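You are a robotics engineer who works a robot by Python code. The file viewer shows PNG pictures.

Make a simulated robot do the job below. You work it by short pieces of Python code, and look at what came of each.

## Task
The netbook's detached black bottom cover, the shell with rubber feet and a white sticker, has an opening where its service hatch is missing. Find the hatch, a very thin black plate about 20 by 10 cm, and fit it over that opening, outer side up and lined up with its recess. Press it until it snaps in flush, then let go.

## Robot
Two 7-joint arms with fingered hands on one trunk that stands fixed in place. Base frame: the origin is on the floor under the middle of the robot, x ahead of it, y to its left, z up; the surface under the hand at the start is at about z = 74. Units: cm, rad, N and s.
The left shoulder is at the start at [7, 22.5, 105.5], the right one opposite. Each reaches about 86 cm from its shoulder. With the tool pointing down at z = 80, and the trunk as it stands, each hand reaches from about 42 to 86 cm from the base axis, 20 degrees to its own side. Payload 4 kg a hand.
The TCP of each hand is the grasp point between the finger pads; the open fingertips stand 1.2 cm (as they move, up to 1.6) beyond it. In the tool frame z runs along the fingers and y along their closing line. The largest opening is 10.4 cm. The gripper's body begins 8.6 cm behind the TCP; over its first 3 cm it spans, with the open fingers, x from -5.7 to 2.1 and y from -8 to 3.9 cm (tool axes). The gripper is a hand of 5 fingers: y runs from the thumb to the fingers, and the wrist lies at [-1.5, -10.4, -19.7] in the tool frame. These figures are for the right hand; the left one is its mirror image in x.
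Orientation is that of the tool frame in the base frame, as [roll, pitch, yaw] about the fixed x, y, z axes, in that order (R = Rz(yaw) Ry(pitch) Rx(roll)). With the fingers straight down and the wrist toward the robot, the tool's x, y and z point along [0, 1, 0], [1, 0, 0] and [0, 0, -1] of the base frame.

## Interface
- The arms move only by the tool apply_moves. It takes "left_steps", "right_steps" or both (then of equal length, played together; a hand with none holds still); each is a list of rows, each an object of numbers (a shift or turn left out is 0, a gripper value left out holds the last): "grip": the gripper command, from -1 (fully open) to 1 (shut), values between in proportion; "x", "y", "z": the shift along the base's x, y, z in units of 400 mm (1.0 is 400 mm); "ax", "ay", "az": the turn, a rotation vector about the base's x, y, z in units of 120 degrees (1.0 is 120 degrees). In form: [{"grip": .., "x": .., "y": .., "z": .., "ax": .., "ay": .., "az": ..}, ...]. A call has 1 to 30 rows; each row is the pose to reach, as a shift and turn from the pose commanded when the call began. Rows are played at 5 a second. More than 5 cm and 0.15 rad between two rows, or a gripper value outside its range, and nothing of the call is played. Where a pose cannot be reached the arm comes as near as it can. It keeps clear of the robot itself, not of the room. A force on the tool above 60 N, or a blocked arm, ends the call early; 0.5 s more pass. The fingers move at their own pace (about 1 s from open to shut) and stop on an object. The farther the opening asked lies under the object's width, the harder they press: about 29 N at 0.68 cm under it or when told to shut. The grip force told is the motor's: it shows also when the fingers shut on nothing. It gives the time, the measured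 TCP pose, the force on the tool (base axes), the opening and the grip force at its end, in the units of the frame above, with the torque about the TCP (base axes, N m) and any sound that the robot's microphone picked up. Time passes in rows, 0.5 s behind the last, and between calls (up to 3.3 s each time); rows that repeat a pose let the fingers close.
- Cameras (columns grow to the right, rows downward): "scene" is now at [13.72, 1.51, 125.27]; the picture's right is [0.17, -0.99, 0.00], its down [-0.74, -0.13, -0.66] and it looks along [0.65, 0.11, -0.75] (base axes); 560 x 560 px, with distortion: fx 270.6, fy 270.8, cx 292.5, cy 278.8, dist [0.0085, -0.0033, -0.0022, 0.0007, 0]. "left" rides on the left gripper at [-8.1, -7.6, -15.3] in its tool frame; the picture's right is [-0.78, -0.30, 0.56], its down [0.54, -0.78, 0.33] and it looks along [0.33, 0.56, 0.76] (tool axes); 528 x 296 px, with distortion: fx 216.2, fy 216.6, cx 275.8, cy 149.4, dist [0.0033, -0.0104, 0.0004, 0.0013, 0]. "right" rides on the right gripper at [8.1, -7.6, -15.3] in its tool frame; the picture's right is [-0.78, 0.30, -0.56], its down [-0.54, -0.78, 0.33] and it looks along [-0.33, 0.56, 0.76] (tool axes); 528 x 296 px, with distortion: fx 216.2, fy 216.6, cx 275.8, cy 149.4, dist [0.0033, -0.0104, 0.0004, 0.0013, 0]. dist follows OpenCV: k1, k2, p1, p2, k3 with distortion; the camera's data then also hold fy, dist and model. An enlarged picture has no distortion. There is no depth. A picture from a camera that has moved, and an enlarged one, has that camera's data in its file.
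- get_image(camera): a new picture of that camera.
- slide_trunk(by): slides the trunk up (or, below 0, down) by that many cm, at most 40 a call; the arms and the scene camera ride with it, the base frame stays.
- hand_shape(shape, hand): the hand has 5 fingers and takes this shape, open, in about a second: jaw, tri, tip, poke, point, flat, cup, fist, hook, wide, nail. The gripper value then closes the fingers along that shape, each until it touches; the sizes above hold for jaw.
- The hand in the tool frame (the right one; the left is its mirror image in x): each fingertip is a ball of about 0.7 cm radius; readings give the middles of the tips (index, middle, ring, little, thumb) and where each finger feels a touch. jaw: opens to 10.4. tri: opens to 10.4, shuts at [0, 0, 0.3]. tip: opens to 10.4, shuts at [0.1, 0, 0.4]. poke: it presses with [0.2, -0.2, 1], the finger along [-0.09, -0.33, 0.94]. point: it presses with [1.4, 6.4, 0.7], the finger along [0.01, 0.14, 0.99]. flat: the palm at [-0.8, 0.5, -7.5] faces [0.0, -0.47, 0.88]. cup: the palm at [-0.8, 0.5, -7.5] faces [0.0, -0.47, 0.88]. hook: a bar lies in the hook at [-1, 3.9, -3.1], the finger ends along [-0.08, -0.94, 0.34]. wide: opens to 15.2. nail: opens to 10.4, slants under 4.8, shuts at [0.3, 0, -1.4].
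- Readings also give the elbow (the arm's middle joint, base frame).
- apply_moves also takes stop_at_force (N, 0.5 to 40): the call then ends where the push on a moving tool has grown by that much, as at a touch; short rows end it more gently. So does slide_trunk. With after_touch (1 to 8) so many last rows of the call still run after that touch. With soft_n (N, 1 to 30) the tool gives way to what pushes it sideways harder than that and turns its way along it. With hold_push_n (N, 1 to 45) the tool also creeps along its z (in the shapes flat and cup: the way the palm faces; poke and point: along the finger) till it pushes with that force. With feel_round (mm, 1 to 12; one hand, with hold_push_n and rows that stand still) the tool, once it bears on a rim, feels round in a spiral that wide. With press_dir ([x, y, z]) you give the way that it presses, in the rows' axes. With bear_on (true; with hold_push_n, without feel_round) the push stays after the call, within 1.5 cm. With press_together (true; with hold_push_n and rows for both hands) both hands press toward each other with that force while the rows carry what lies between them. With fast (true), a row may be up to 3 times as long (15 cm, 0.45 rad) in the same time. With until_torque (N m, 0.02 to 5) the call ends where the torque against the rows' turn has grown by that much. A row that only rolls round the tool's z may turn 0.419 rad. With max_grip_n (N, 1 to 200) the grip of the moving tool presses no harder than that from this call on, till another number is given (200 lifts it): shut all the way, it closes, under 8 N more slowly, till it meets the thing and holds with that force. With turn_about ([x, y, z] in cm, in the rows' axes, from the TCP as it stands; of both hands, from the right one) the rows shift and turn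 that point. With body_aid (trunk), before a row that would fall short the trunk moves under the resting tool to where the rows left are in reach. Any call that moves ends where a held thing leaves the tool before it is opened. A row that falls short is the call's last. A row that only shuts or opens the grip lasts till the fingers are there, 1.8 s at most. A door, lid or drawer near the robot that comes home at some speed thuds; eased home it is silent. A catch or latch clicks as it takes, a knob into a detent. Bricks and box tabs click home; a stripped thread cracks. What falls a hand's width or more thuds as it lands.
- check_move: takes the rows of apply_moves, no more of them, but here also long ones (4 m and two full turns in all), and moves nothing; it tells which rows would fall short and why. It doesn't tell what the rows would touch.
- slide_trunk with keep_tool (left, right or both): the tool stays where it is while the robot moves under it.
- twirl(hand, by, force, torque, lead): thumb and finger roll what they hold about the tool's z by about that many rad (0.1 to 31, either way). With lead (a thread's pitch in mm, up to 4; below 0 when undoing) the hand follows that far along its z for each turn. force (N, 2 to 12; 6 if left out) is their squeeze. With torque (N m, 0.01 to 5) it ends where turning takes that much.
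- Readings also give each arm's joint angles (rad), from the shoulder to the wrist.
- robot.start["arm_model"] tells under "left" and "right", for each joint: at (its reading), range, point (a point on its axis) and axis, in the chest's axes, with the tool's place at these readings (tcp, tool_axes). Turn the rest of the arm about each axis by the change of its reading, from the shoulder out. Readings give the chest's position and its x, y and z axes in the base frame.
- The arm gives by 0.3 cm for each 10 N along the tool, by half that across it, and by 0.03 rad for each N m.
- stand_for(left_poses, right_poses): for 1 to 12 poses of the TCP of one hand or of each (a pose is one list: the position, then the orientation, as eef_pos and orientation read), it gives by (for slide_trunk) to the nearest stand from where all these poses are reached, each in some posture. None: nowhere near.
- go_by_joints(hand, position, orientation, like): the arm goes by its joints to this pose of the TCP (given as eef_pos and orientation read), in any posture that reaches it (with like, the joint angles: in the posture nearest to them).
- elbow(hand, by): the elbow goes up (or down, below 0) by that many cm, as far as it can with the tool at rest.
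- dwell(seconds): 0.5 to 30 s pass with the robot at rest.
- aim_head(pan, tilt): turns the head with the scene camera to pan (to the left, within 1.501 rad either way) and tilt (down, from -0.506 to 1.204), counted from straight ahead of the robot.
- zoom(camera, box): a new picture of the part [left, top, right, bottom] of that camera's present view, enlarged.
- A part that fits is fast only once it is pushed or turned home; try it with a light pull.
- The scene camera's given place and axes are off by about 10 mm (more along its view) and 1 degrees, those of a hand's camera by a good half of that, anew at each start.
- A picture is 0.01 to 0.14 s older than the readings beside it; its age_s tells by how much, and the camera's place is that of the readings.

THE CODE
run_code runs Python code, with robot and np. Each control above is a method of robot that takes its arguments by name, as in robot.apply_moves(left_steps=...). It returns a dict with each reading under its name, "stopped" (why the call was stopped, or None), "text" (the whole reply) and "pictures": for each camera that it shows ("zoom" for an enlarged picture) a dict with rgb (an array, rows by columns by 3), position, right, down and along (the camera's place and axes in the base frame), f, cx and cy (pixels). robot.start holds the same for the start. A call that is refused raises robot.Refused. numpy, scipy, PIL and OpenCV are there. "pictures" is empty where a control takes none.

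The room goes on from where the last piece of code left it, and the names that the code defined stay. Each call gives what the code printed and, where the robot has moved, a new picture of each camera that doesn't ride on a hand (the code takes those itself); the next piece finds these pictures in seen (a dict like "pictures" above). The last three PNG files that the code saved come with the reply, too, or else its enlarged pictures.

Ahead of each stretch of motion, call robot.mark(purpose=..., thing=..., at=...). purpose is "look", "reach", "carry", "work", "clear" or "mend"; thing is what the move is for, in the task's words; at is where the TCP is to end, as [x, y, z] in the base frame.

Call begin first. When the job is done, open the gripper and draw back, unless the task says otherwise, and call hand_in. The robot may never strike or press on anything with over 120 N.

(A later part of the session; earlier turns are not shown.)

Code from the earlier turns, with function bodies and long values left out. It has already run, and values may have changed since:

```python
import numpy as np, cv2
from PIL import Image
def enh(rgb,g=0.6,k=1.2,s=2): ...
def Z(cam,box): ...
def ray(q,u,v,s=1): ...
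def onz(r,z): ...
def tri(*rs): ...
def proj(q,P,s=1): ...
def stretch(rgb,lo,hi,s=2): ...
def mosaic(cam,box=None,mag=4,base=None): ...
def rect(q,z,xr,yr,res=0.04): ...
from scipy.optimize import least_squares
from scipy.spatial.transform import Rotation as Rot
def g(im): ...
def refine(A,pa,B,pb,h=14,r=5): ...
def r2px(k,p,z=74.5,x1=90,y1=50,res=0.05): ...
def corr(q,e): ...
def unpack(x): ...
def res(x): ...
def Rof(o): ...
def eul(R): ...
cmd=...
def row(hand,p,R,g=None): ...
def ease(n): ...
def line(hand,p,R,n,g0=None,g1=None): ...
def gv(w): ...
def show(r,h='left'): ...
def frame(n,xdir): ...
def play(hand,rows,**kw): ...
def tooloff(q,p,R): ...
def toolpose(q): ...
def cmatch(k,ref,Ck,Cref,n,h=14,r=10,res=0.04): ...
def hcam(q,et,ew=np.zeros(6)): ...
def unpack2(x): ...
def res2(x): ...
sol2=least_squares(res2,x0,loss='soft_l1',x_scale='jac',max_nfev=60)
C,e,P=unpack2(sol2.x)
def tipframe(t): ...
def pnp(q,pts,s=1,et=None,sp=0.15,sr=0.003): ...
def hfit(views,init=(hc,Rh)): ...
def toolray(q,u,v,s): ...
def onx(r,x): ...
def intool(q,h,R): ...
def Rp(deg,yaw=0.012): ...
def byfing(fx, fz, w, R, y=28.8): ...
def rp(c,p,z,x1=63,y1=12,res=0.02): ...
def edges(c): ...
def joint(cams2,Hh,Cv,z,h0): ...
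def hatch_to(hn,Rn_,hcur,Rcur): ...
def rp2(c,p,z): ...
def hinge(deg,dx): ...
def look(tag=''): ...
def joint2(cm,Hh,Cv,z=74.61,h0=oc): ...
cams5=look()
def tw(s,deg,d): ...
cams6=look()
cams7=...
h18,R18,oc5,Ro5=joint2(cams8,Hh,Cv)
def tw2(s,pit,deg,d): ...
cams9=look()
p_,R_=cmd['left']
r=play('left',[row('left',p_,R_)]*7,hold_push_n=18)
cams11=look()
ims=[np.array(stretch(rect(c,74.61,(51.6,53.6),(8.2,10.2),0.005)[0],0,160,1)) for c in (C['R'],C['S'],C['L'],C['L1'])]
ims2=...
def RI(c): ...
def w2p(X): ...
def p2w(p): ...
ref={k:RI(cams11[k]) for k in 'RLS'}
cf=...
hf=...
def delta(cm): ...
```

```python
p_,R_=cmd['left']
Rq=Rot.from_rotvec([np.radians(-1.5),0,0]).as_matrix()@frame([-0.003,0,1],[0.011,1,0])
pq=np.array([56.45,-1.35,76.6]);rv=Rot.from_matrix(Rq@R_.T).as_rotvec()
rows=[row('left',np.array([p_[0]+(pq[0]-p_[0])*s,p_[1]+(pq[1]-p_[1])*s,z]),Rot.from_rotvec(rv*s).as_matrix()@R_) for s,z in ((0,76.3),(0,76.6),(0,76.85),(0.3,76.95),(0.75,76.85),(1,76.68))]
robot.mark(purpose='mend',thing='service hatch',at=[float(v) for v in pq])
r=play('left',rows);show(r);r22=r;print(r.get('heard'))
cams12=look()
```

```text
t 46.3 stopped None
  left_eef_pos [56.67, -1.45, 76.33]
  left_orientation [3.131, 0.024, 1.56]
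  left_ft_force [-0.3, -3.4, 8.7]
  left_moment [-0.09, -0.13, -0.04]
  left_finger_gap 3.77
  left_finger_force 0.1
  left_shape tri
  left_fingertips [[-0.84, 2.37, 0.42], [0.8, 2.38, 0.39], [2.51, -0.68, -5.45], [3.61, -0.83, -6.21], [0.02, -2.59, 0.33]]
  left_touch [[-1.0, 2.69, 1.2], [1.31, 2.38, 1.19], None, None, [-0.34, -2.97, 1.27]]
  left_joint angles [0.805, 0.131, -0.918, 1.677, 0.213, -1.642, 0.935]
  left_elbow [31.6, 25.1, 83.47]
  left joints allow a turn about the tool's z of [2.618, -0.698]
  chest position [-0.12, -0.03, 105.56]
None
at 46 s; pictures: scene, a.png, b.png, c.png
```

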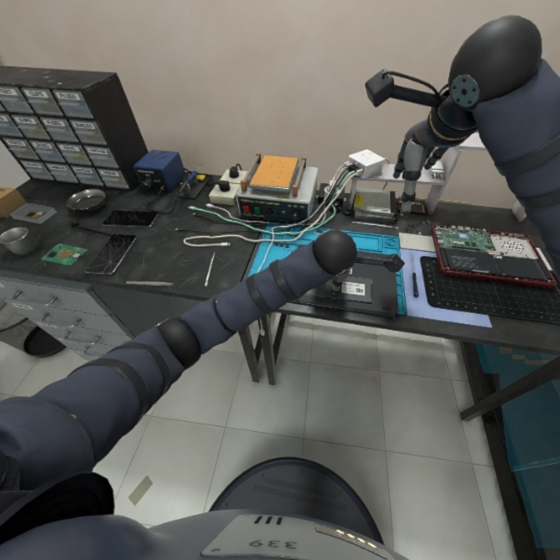

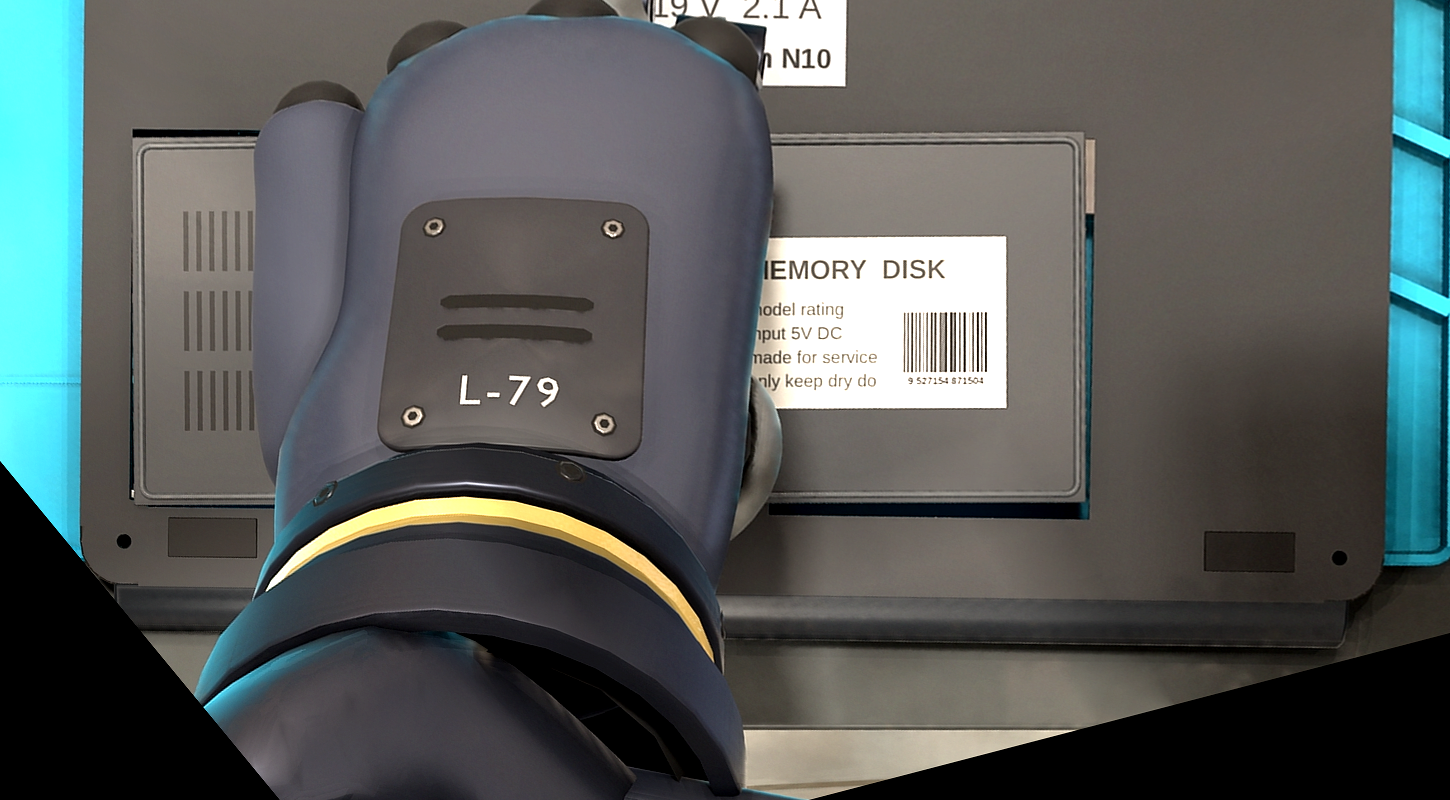

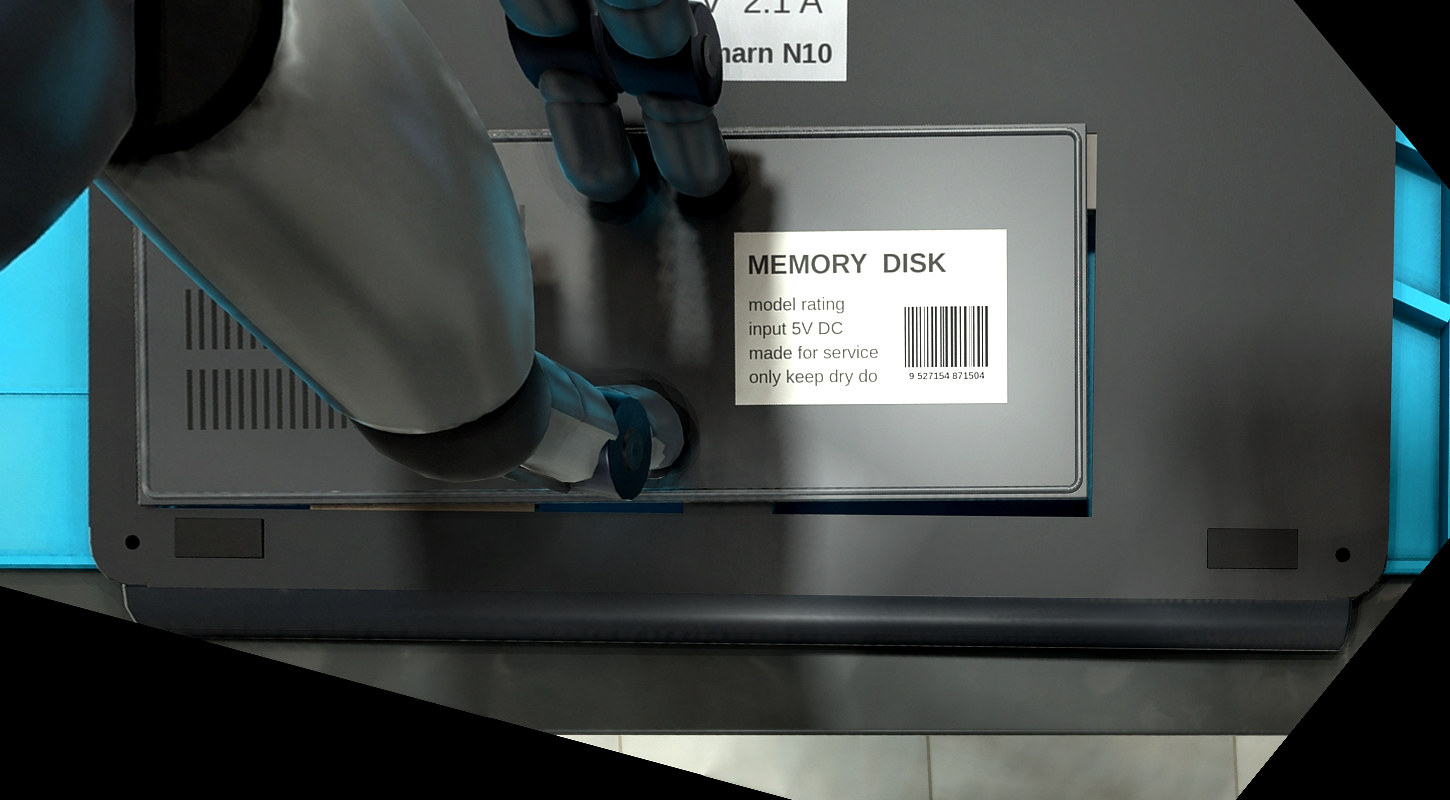

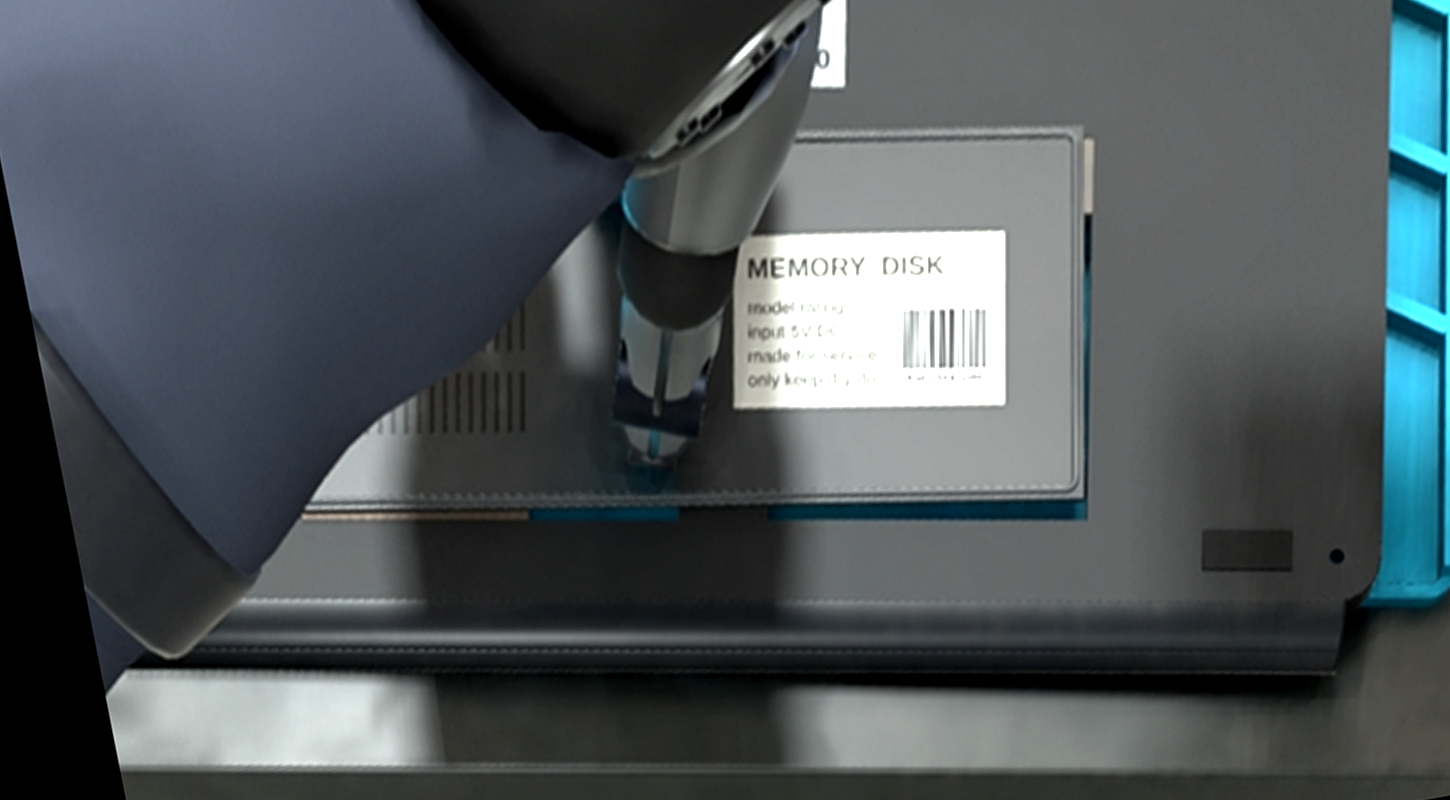

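```python
delta(cams12)
cmd['left']=(np.array(r22['left_eef_pos'])-[0,0,0.28],Rof(r22['left_orientation']))
p_,R_=cmd['left']
def mv(d,rx=0,rz=0,ry=0): return row('left',p_+np.array(d),Rot.from_rotvec(np.radians([rx,ry,rz])).as_matrix()@R_)
rows=[mv([0,-0.15,0.05],0.7),mv([0,-0.3,0.1],1.3)]+[mv([-0.03*s,-0.3-1.55*s,0.1],1.3,-0.6*s) for s in ease(7)]
robot.mark(purpose='mend',thing='service hatch',at=[float(v) for v in p_+[0,-1.85,0.28]])
r=play('left',rows,hold_push_n=5);show(r);r23=r;print(r.get('heard'))
cams13=look()
```

```text
L few 2
RRRRRRRRSSSSS inl 21 / 26 dxyz [ 0.015  0.127 -0.022] rot deg [-0.234 -0.258 -0.025] dz at bridge edge -0.017
t 48.6 stopped None
  left_eef_pos [56.61, -3.07, 76.29]
  left_orientation [3.139, -0.009, 1.552]
  left_ft_force [-0.7, 1.2, 6.4]
  left_moment [-0.07, -0.12, 0.03]
  left_finger_gap 3.82
  left_finger_force 0.1
  left_shape tri
  left_fingertips [[-0.84, 2.37, 0.42], [0.81, 2.47, 0.27], [2.51, -0.68, -5.45], [3.61, -0.83, -6.21], [-0.04, -2.58, 0.35]]
  left_touch [[-1.28, 2.61, 1.05], None, None, None, None]
  left_joint angles [0.829, 0.079, -0.942, 1.625, 0.195, -1.665, 0.93]
  left_elbow [32.35, 23.65, 84.39]
  left joints allow a turn about the tool's z of [2.618, -0.698]
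  chest position [-0.16, -0.05, 105.49]
None
at 49 s; pictures: scene, a.png, b.png, c.png
```

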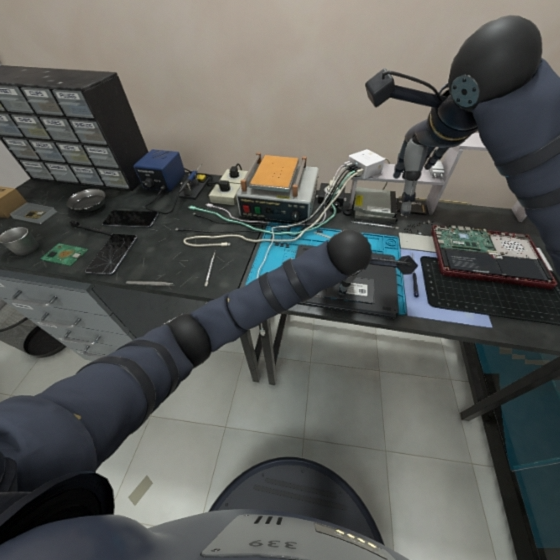

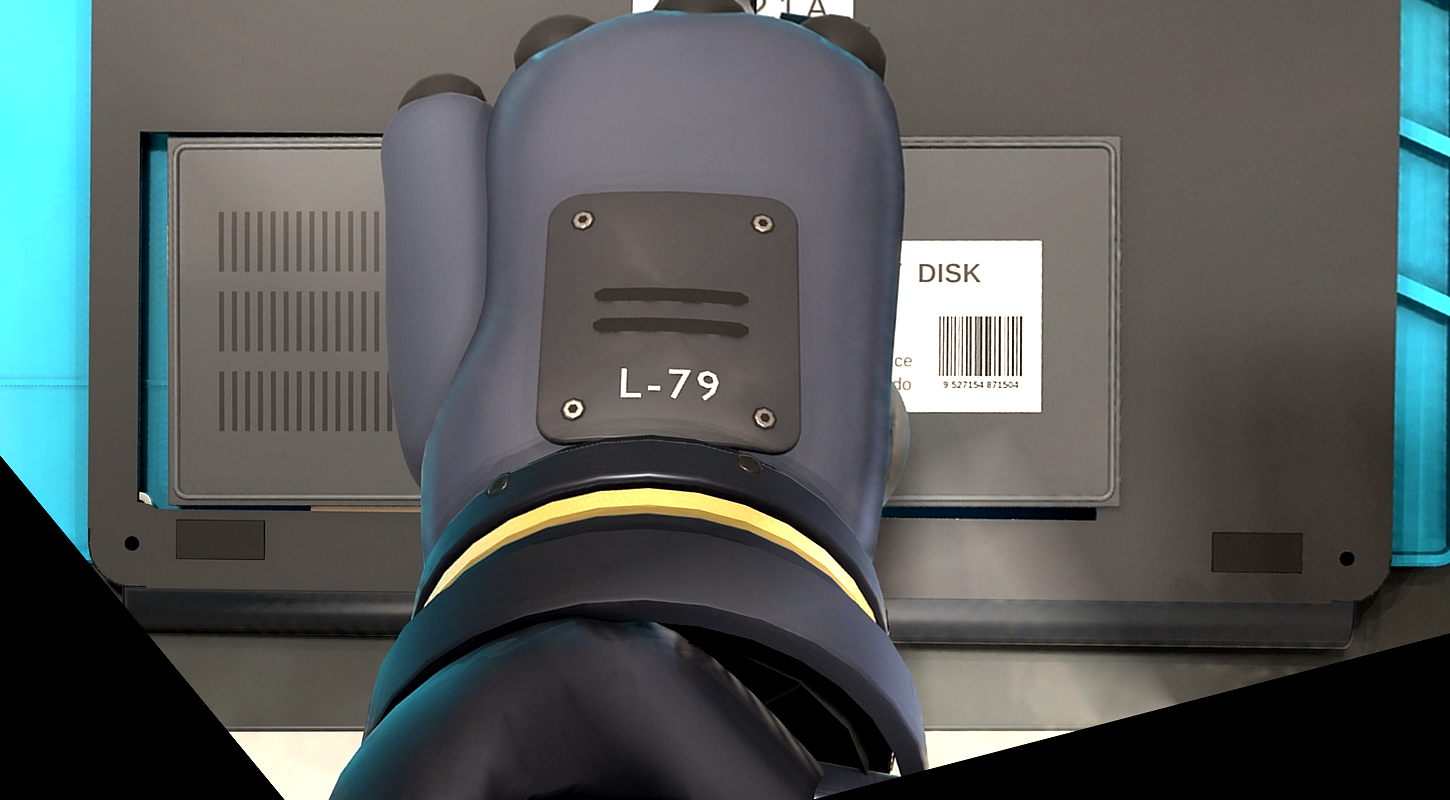

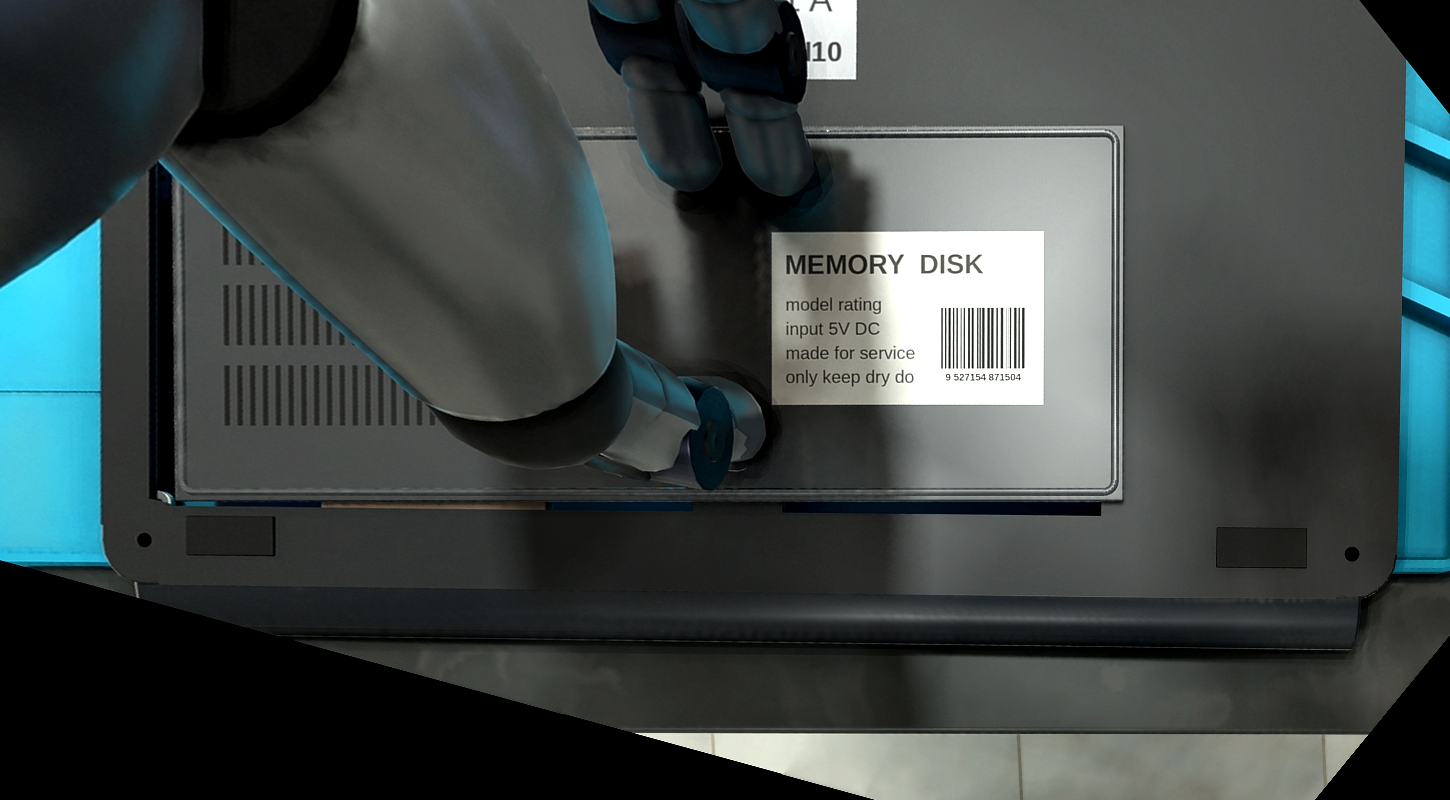

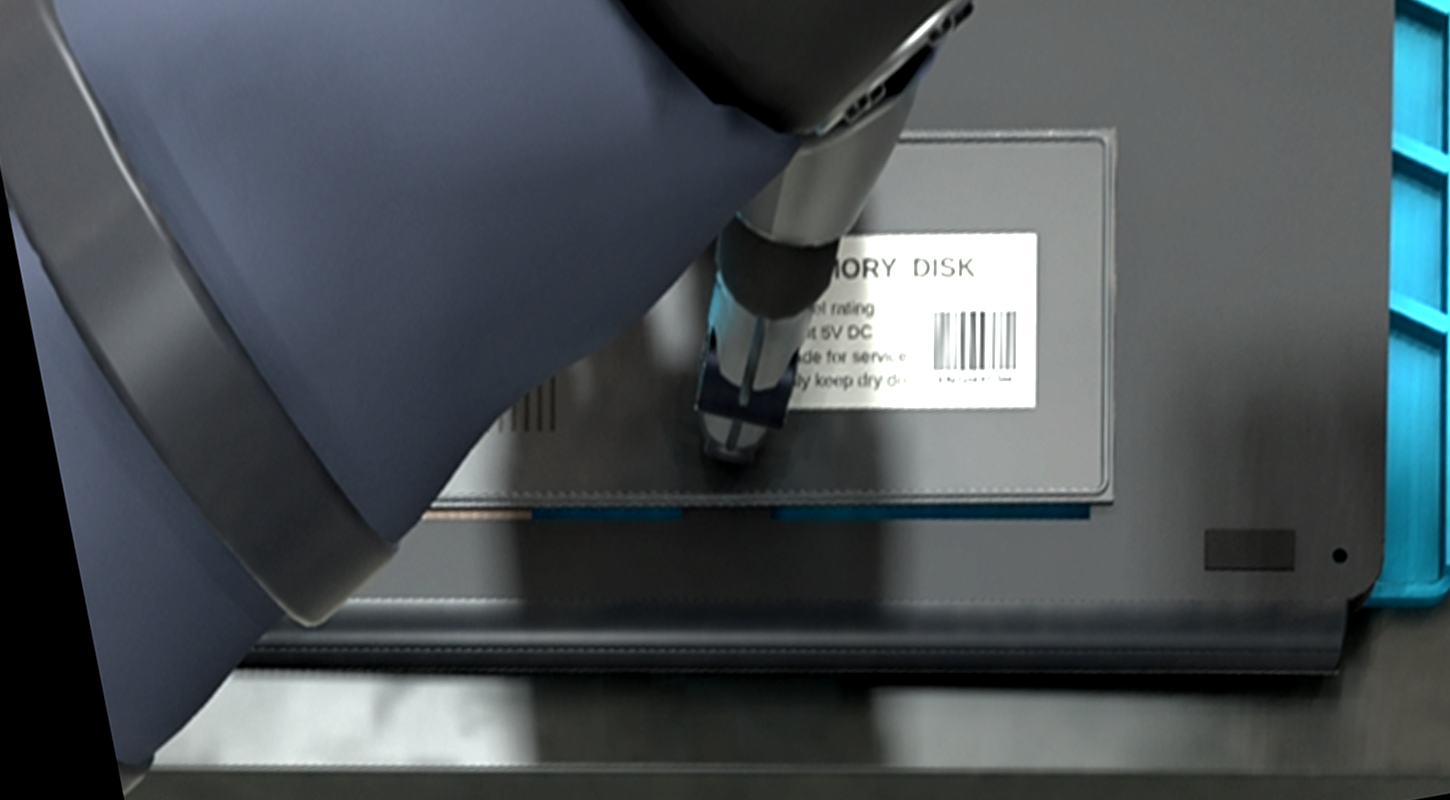

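```python
def quick(cm=None):
    # hatch's in-plane pose against the opening, from the overhead right camera
    q=corr(mosaic('right',[0,130,215,296],mag=5),sol2.x[12:18]) if cm is None else cm['R']
    im=RI(q);src=[];dst=[]
    for f_ in cf:
        p=w2p(oc5+Ro5@f_);q_,c_=refine(ref['R'],p,im,p,h=45,r=35)
        if c_>0.88: src.append(p);dst.append(q_)
    M=cv2.estimateAffinePartial2D(np.array(dst,np.float32),np.array(src,np.float32),method=cv2.LMEDS)[0]
    imw=cv2.warpAffine(im,M,im.shape[::-1],flags=cv2.INTER_CUBIC);a=[];b=[]
    for f_ in ([8.6,-2.6,0],[8.6,2.6,0],[8.5,0.7,0],[8.5,-0.7,0],[-7.6,1.3,0],[-7.6,-1.4,0]):
        X=h18+R18@np.array(f_,float);p=w2p(X);q_,c_=refine(ref['R'],p,imw,p,h=24,r=85)
        if c_>0.85: a.append(X[:2]);b.append(X[:2]+(p2w(q_)-p2w(p))[:2]);print('   ',f_,(b[-1]-a[-1]).round(2),round(float(c_),2))
    a=np.array(a)-h18[:2];b=np.array(b)-h18[:2]
    o=least_squares(lambda w:((a@np.array([[1,w[2]],[-w[2],1]])+w[:2]-b)/0.02).ravel(),np.zeros(3),loss='cauchy').x
    print('along',round(-0.063+o[1],2),'across',round(0.077+o[0],2),'yaw',round(0.85+np.degrees(o[2]),2),'n',len(src),len(a))
    return q
quick(cams13)
p_,R_=cmd['left']
rows=[mv([0,-1.4*s,0],-0.4*min(1,3*s),-0.4*s,-0.3*min(1,3*s)) for s in ease(7)]
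robot.mark(purpose='mend',thing='service hatch',at=[float(v) for v in p_+[0,-1.4,0]])
r=play('left',rows,hold_push_n=8);show(r);r24=r;print(r.get('heard'))
cams14=look();quick(cams14)
```

```text
[8.6, -2.6, 0] [ 0.04 -0.41] 0.97
    [8.5, 0.7, 0] [ 0.05 -0.43] 0.98
    [8.5, -0.7, 0] [ 0.05 -0.42] 0.99
    [-7.6, 1.3, 0] [-0.05 -0.44] 1.0
    [-7.6, -1.4, 0] [-0.05 -0.43] 0.97
along -0.49 across 0.07 yaw 0.51 n 8 5
t 50.4 stopped None
  left_eef_pos [56.62, -4.41, 76.31]
  left_orientation [3.13, 0.008, 1.547]
  left_ft_force [-0.3, 2.3, 8.7]
  left_moment [0.0, -0.02, 0.02]
  left_finger_gap 3.63
  left_finger_force 0.0
  left_shape tri
  left_fingertips [[-0.84, 2.37, 0.42], [0.9, 2.5, 0.44], [2.51, -0.68, -5.45], [3.61, -0.83, -6.21], [-0.07, -2.67, 0.29]]
  left_touch [[-1.09, 2.64, 1.2], [1.08, 2.43, 1.19], None, None, [-0.34, -2.84, 1.21]]
  left_joint angles [0.829, 0.051, -0.949, 1.604, 0.183, -1.646, 0.939]
  left_elbow [31.91, 22.73, 83.96]
  left joints allow a turn about the tool's z of [2.443, -0.698]
  chest position [-0.2, -0.04, 105.49]
None
    [8.6, -2.6, 0] [ 0.07 -1.08] 0.99
    [8.6, 2.6, 0] [ 0.07 -1.09] 0.92
    [8.5, 0.7, 0] [-1.52 -1.11] 0.98
    [8.5, -0.7, 0] [-1.52 -1.1 ] 0.99
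    [-7.6, 1.3, 0] [ 0.   -1.11] 1.0
    [-7.6, -1.4, 0] [ 0.  -1.1] 0.99
along -1.16 across 0.11 yaw 0.6 n 7 6
at 50 s; pictures: scene, a.png, b.png, c.png
```

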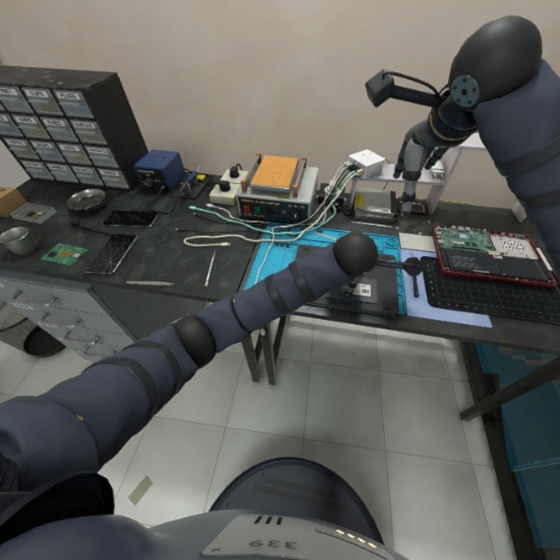

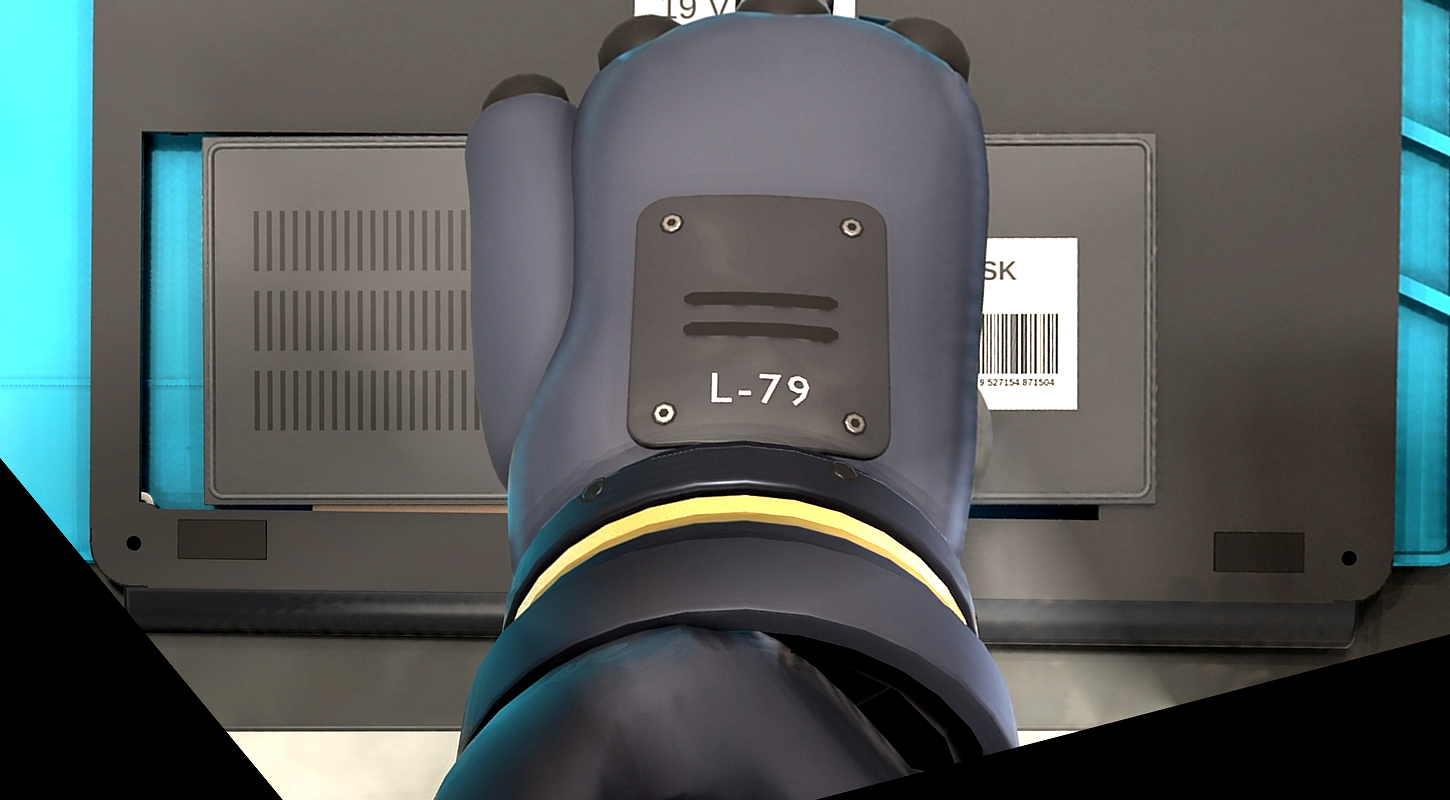

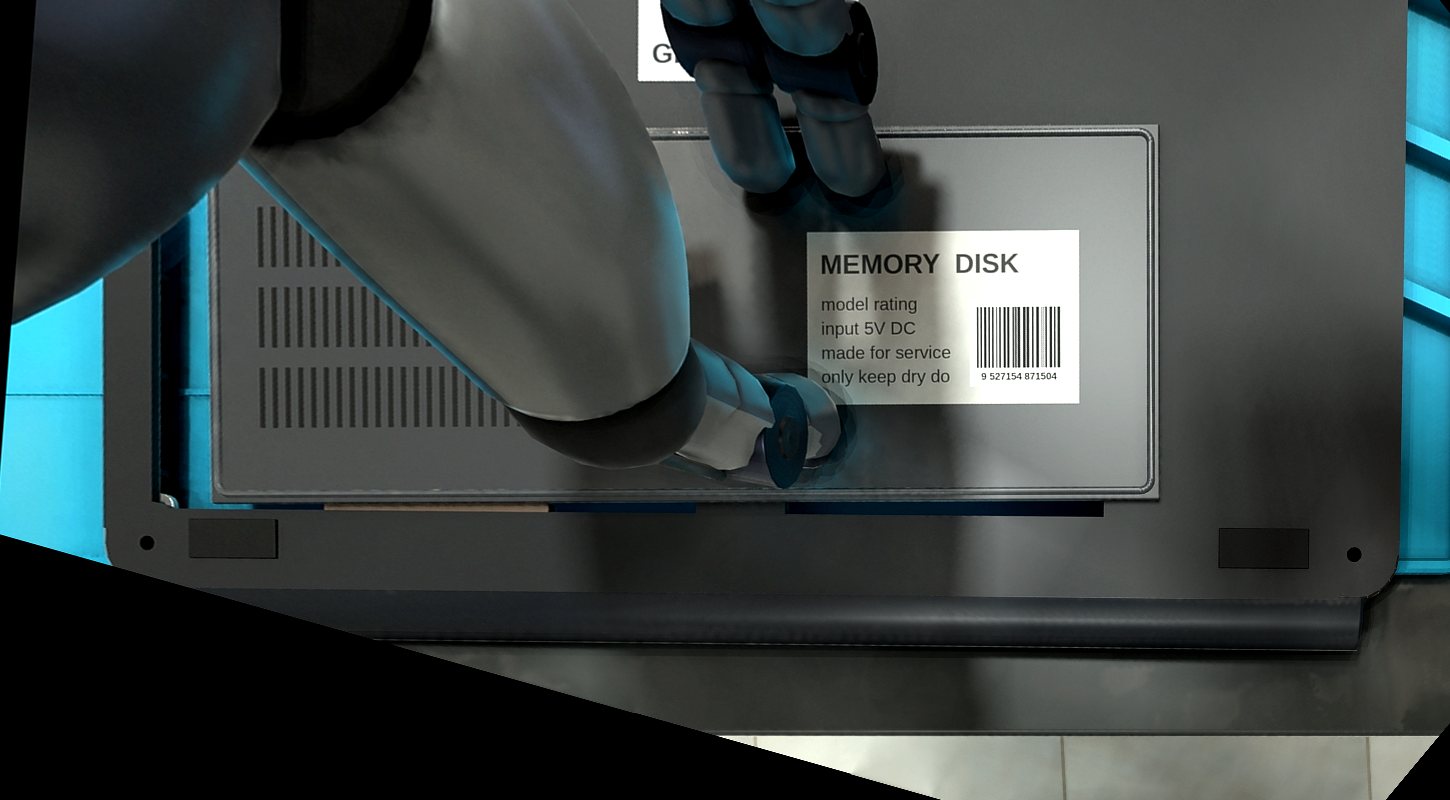

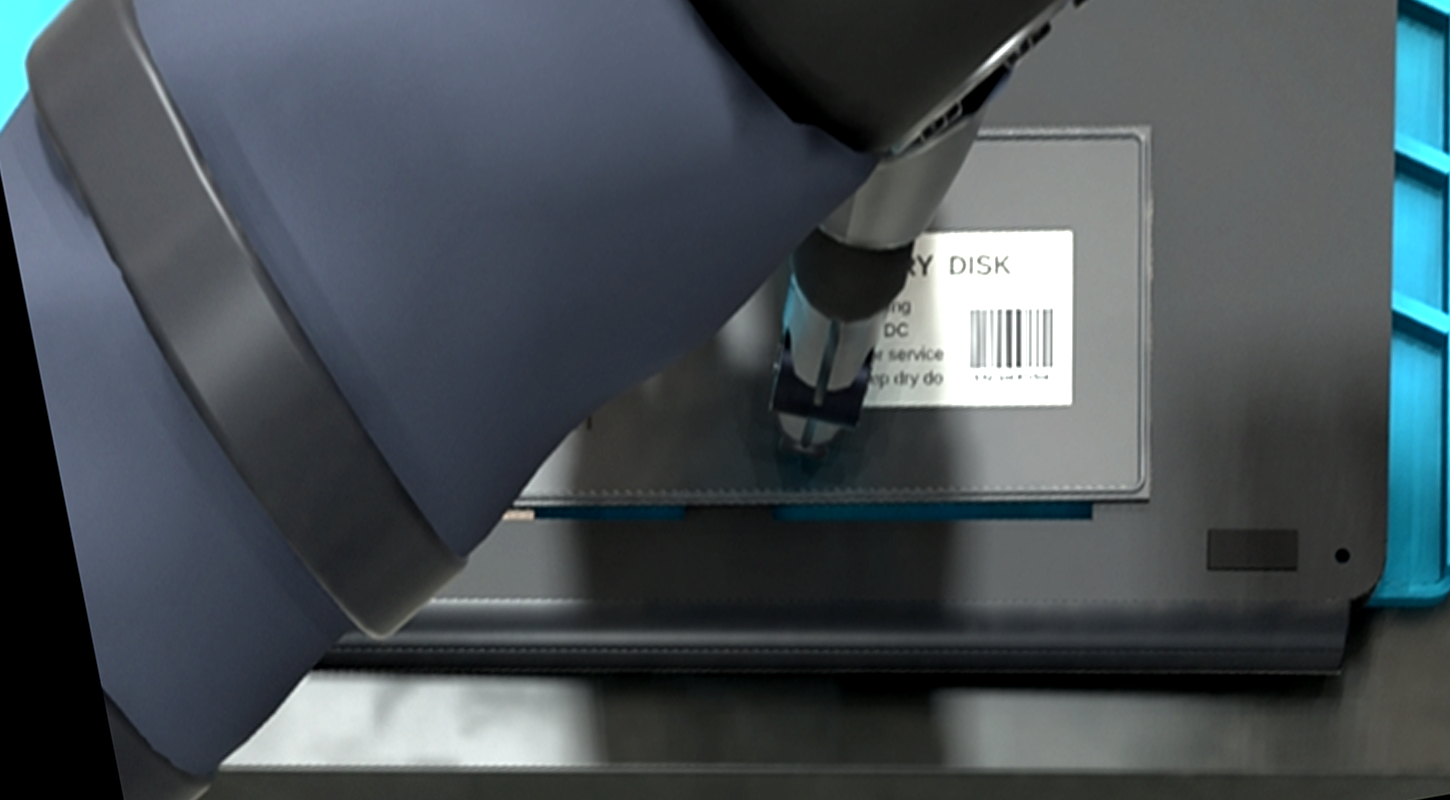

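```python
p_,R_=cmd['left']
rows=[mv([-0.3*s,1.75*s,0],0,-1.3*s,0) for s in ease(8)]
robot.mark(purpose='carry',thing='service hatch',at=[float(v) for v in p_+[-0.3,1.75,0]])
r=play('left',rows,hold_push_n=7);show(r);r25=r;print(r.get('heard'))
q=quick();stretch(rect(q,74.61,(47,63),(-17,12),0.02)[0],10,150,1).save('a.png')
```

```text
t 52.4 stopped None
  left_eef_pos [56.17, -2.85, 76.32]
  left_orientation [3.136, 0.005, 1.522]
  left_ft_force [0.1, -1.0, 7.3]
  left_moment [-0.08, -0.13, -0.07]
  left_finger_gap 3.5
  left_finger_force 0.0
  left_shape tri
  left_fingertips [[-0.84, 2.37, 0.42], [0.75, 2.53, 0.44], [2.51, -0.68, -5.45], [3.61, -0.83, -6.21], [0.03, -2.6, 0.34]]
  left_touch [[-0.98, 2.7, 1.25], [0.85, 2.29, 1.21], None, None, [-0.39, -3.04, 1.12]]
  left_joint angles [0.815, 0.098, -0.932, 1.655, 0.211, -1.646, 0.908]
  left_elbow [31.78, 24.12, 83.99]
  left joints allow a turn about the tool's z of [2.618, -0.698]
  chest position [-0.18, -0.09, 105.49]
None
    [8.6, -2.6, 0] [ 0.11 -0.09] 0.96
    [8.6, 2.6, 0] [ 0.12 -0.21] 0.88
    [8.5, 0.7, 0] [ 0.11 -0.18] 0.97
    [8.5, -0.7, 0] [ 0.1  -0.14] 0.98
    [-7.6, 1.3, 0] [-0.28 -0.21] 1.0
    [-7.6, -1.4, 0] [-0.28 -0.16] 0.99
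along -0.23 across -0.02 yaw -0.52 n 5 6
at 52 s; pictures: scene, a.png
```

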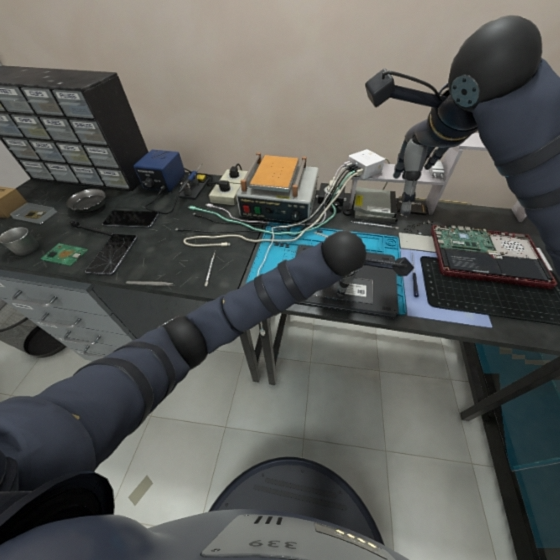

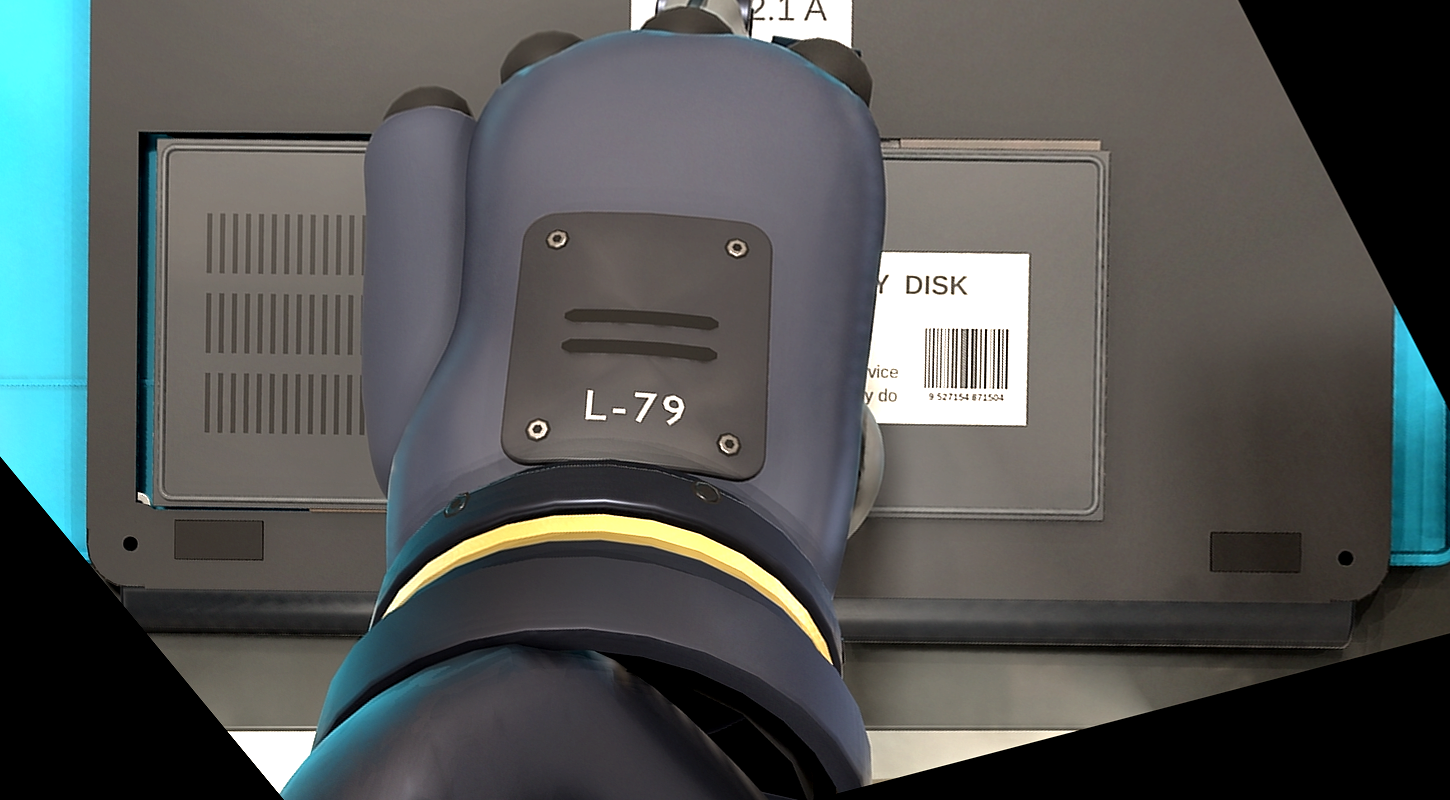

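```python
p_,R_=cmd['left']
rows=[mv([0.12*s,0.45*s,0],0,0.4*s,0) for s in ease(4)]+[mv([0.12,0.45,0],0,0.4,0)]*2
robot.mark(purpose='work',thing='service hatch',at=[float(v) for v in p_+[0.12,0.45,0]])
r=play('left',rows,hold_push_n=8);show(r);r26=r;print(r.get('heard'))
cams15=look();quick(cams15)
```

```text
t 54.1 stopped None
  left_eef_pos [56.32, -2.45, 76.41]
  left_orientation [3.135, 0.001, 1.528]
  left_ft_force [-1.2, 0.7, 10.3]
  left_mean force [-0.11, -0.52, 8.95]
  left_moment [-0.08, 0.09, 0.04]
  left_finger_gap 3.59
  left_finger_force 0.1
  left_shape tri
  left_fingertips [[-0.73, 2.39, 0.39], [0.75, 2.53, 0.44], [2.51, -0.68, -5.45], [3.61, -0.83, -6.21], [0.03, -2.6, 0.34]]
  left_touch [[-1.13, 2.55, 1.28], [1.38, 2.28, 1.22], None, None, [-0.45, -2.88, 1.21]]
  left_joint angles [0.813, 0.106, -0.929, 1.658, 0.211, -1.649, 0.906]
  left_elbow [31.8, 24.38, 83.78]
  left joints allow a turn about the tool's z of [2.618, -0.698]
  chest position [-0.19, -0.07, 105.49]
snap
    [8.6, -2.6, 0] [0.14 0.18] 0.97
    [8.5, 0.7, 0] [0.15 0.08] 0.96
    [8.5, -0.7, 0] [0.15 0.12] 0.97
    [-7.6, 1.3, 0] [-0.23  0.29] 1.0
    [-7.6, -1.4, 0] [-0.23  0.13] 0.97
along 0.04 across 0.03 yaw -0.48 n 6 5
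at 73 s; pictures: scene, a.png, b.png, c.png
```

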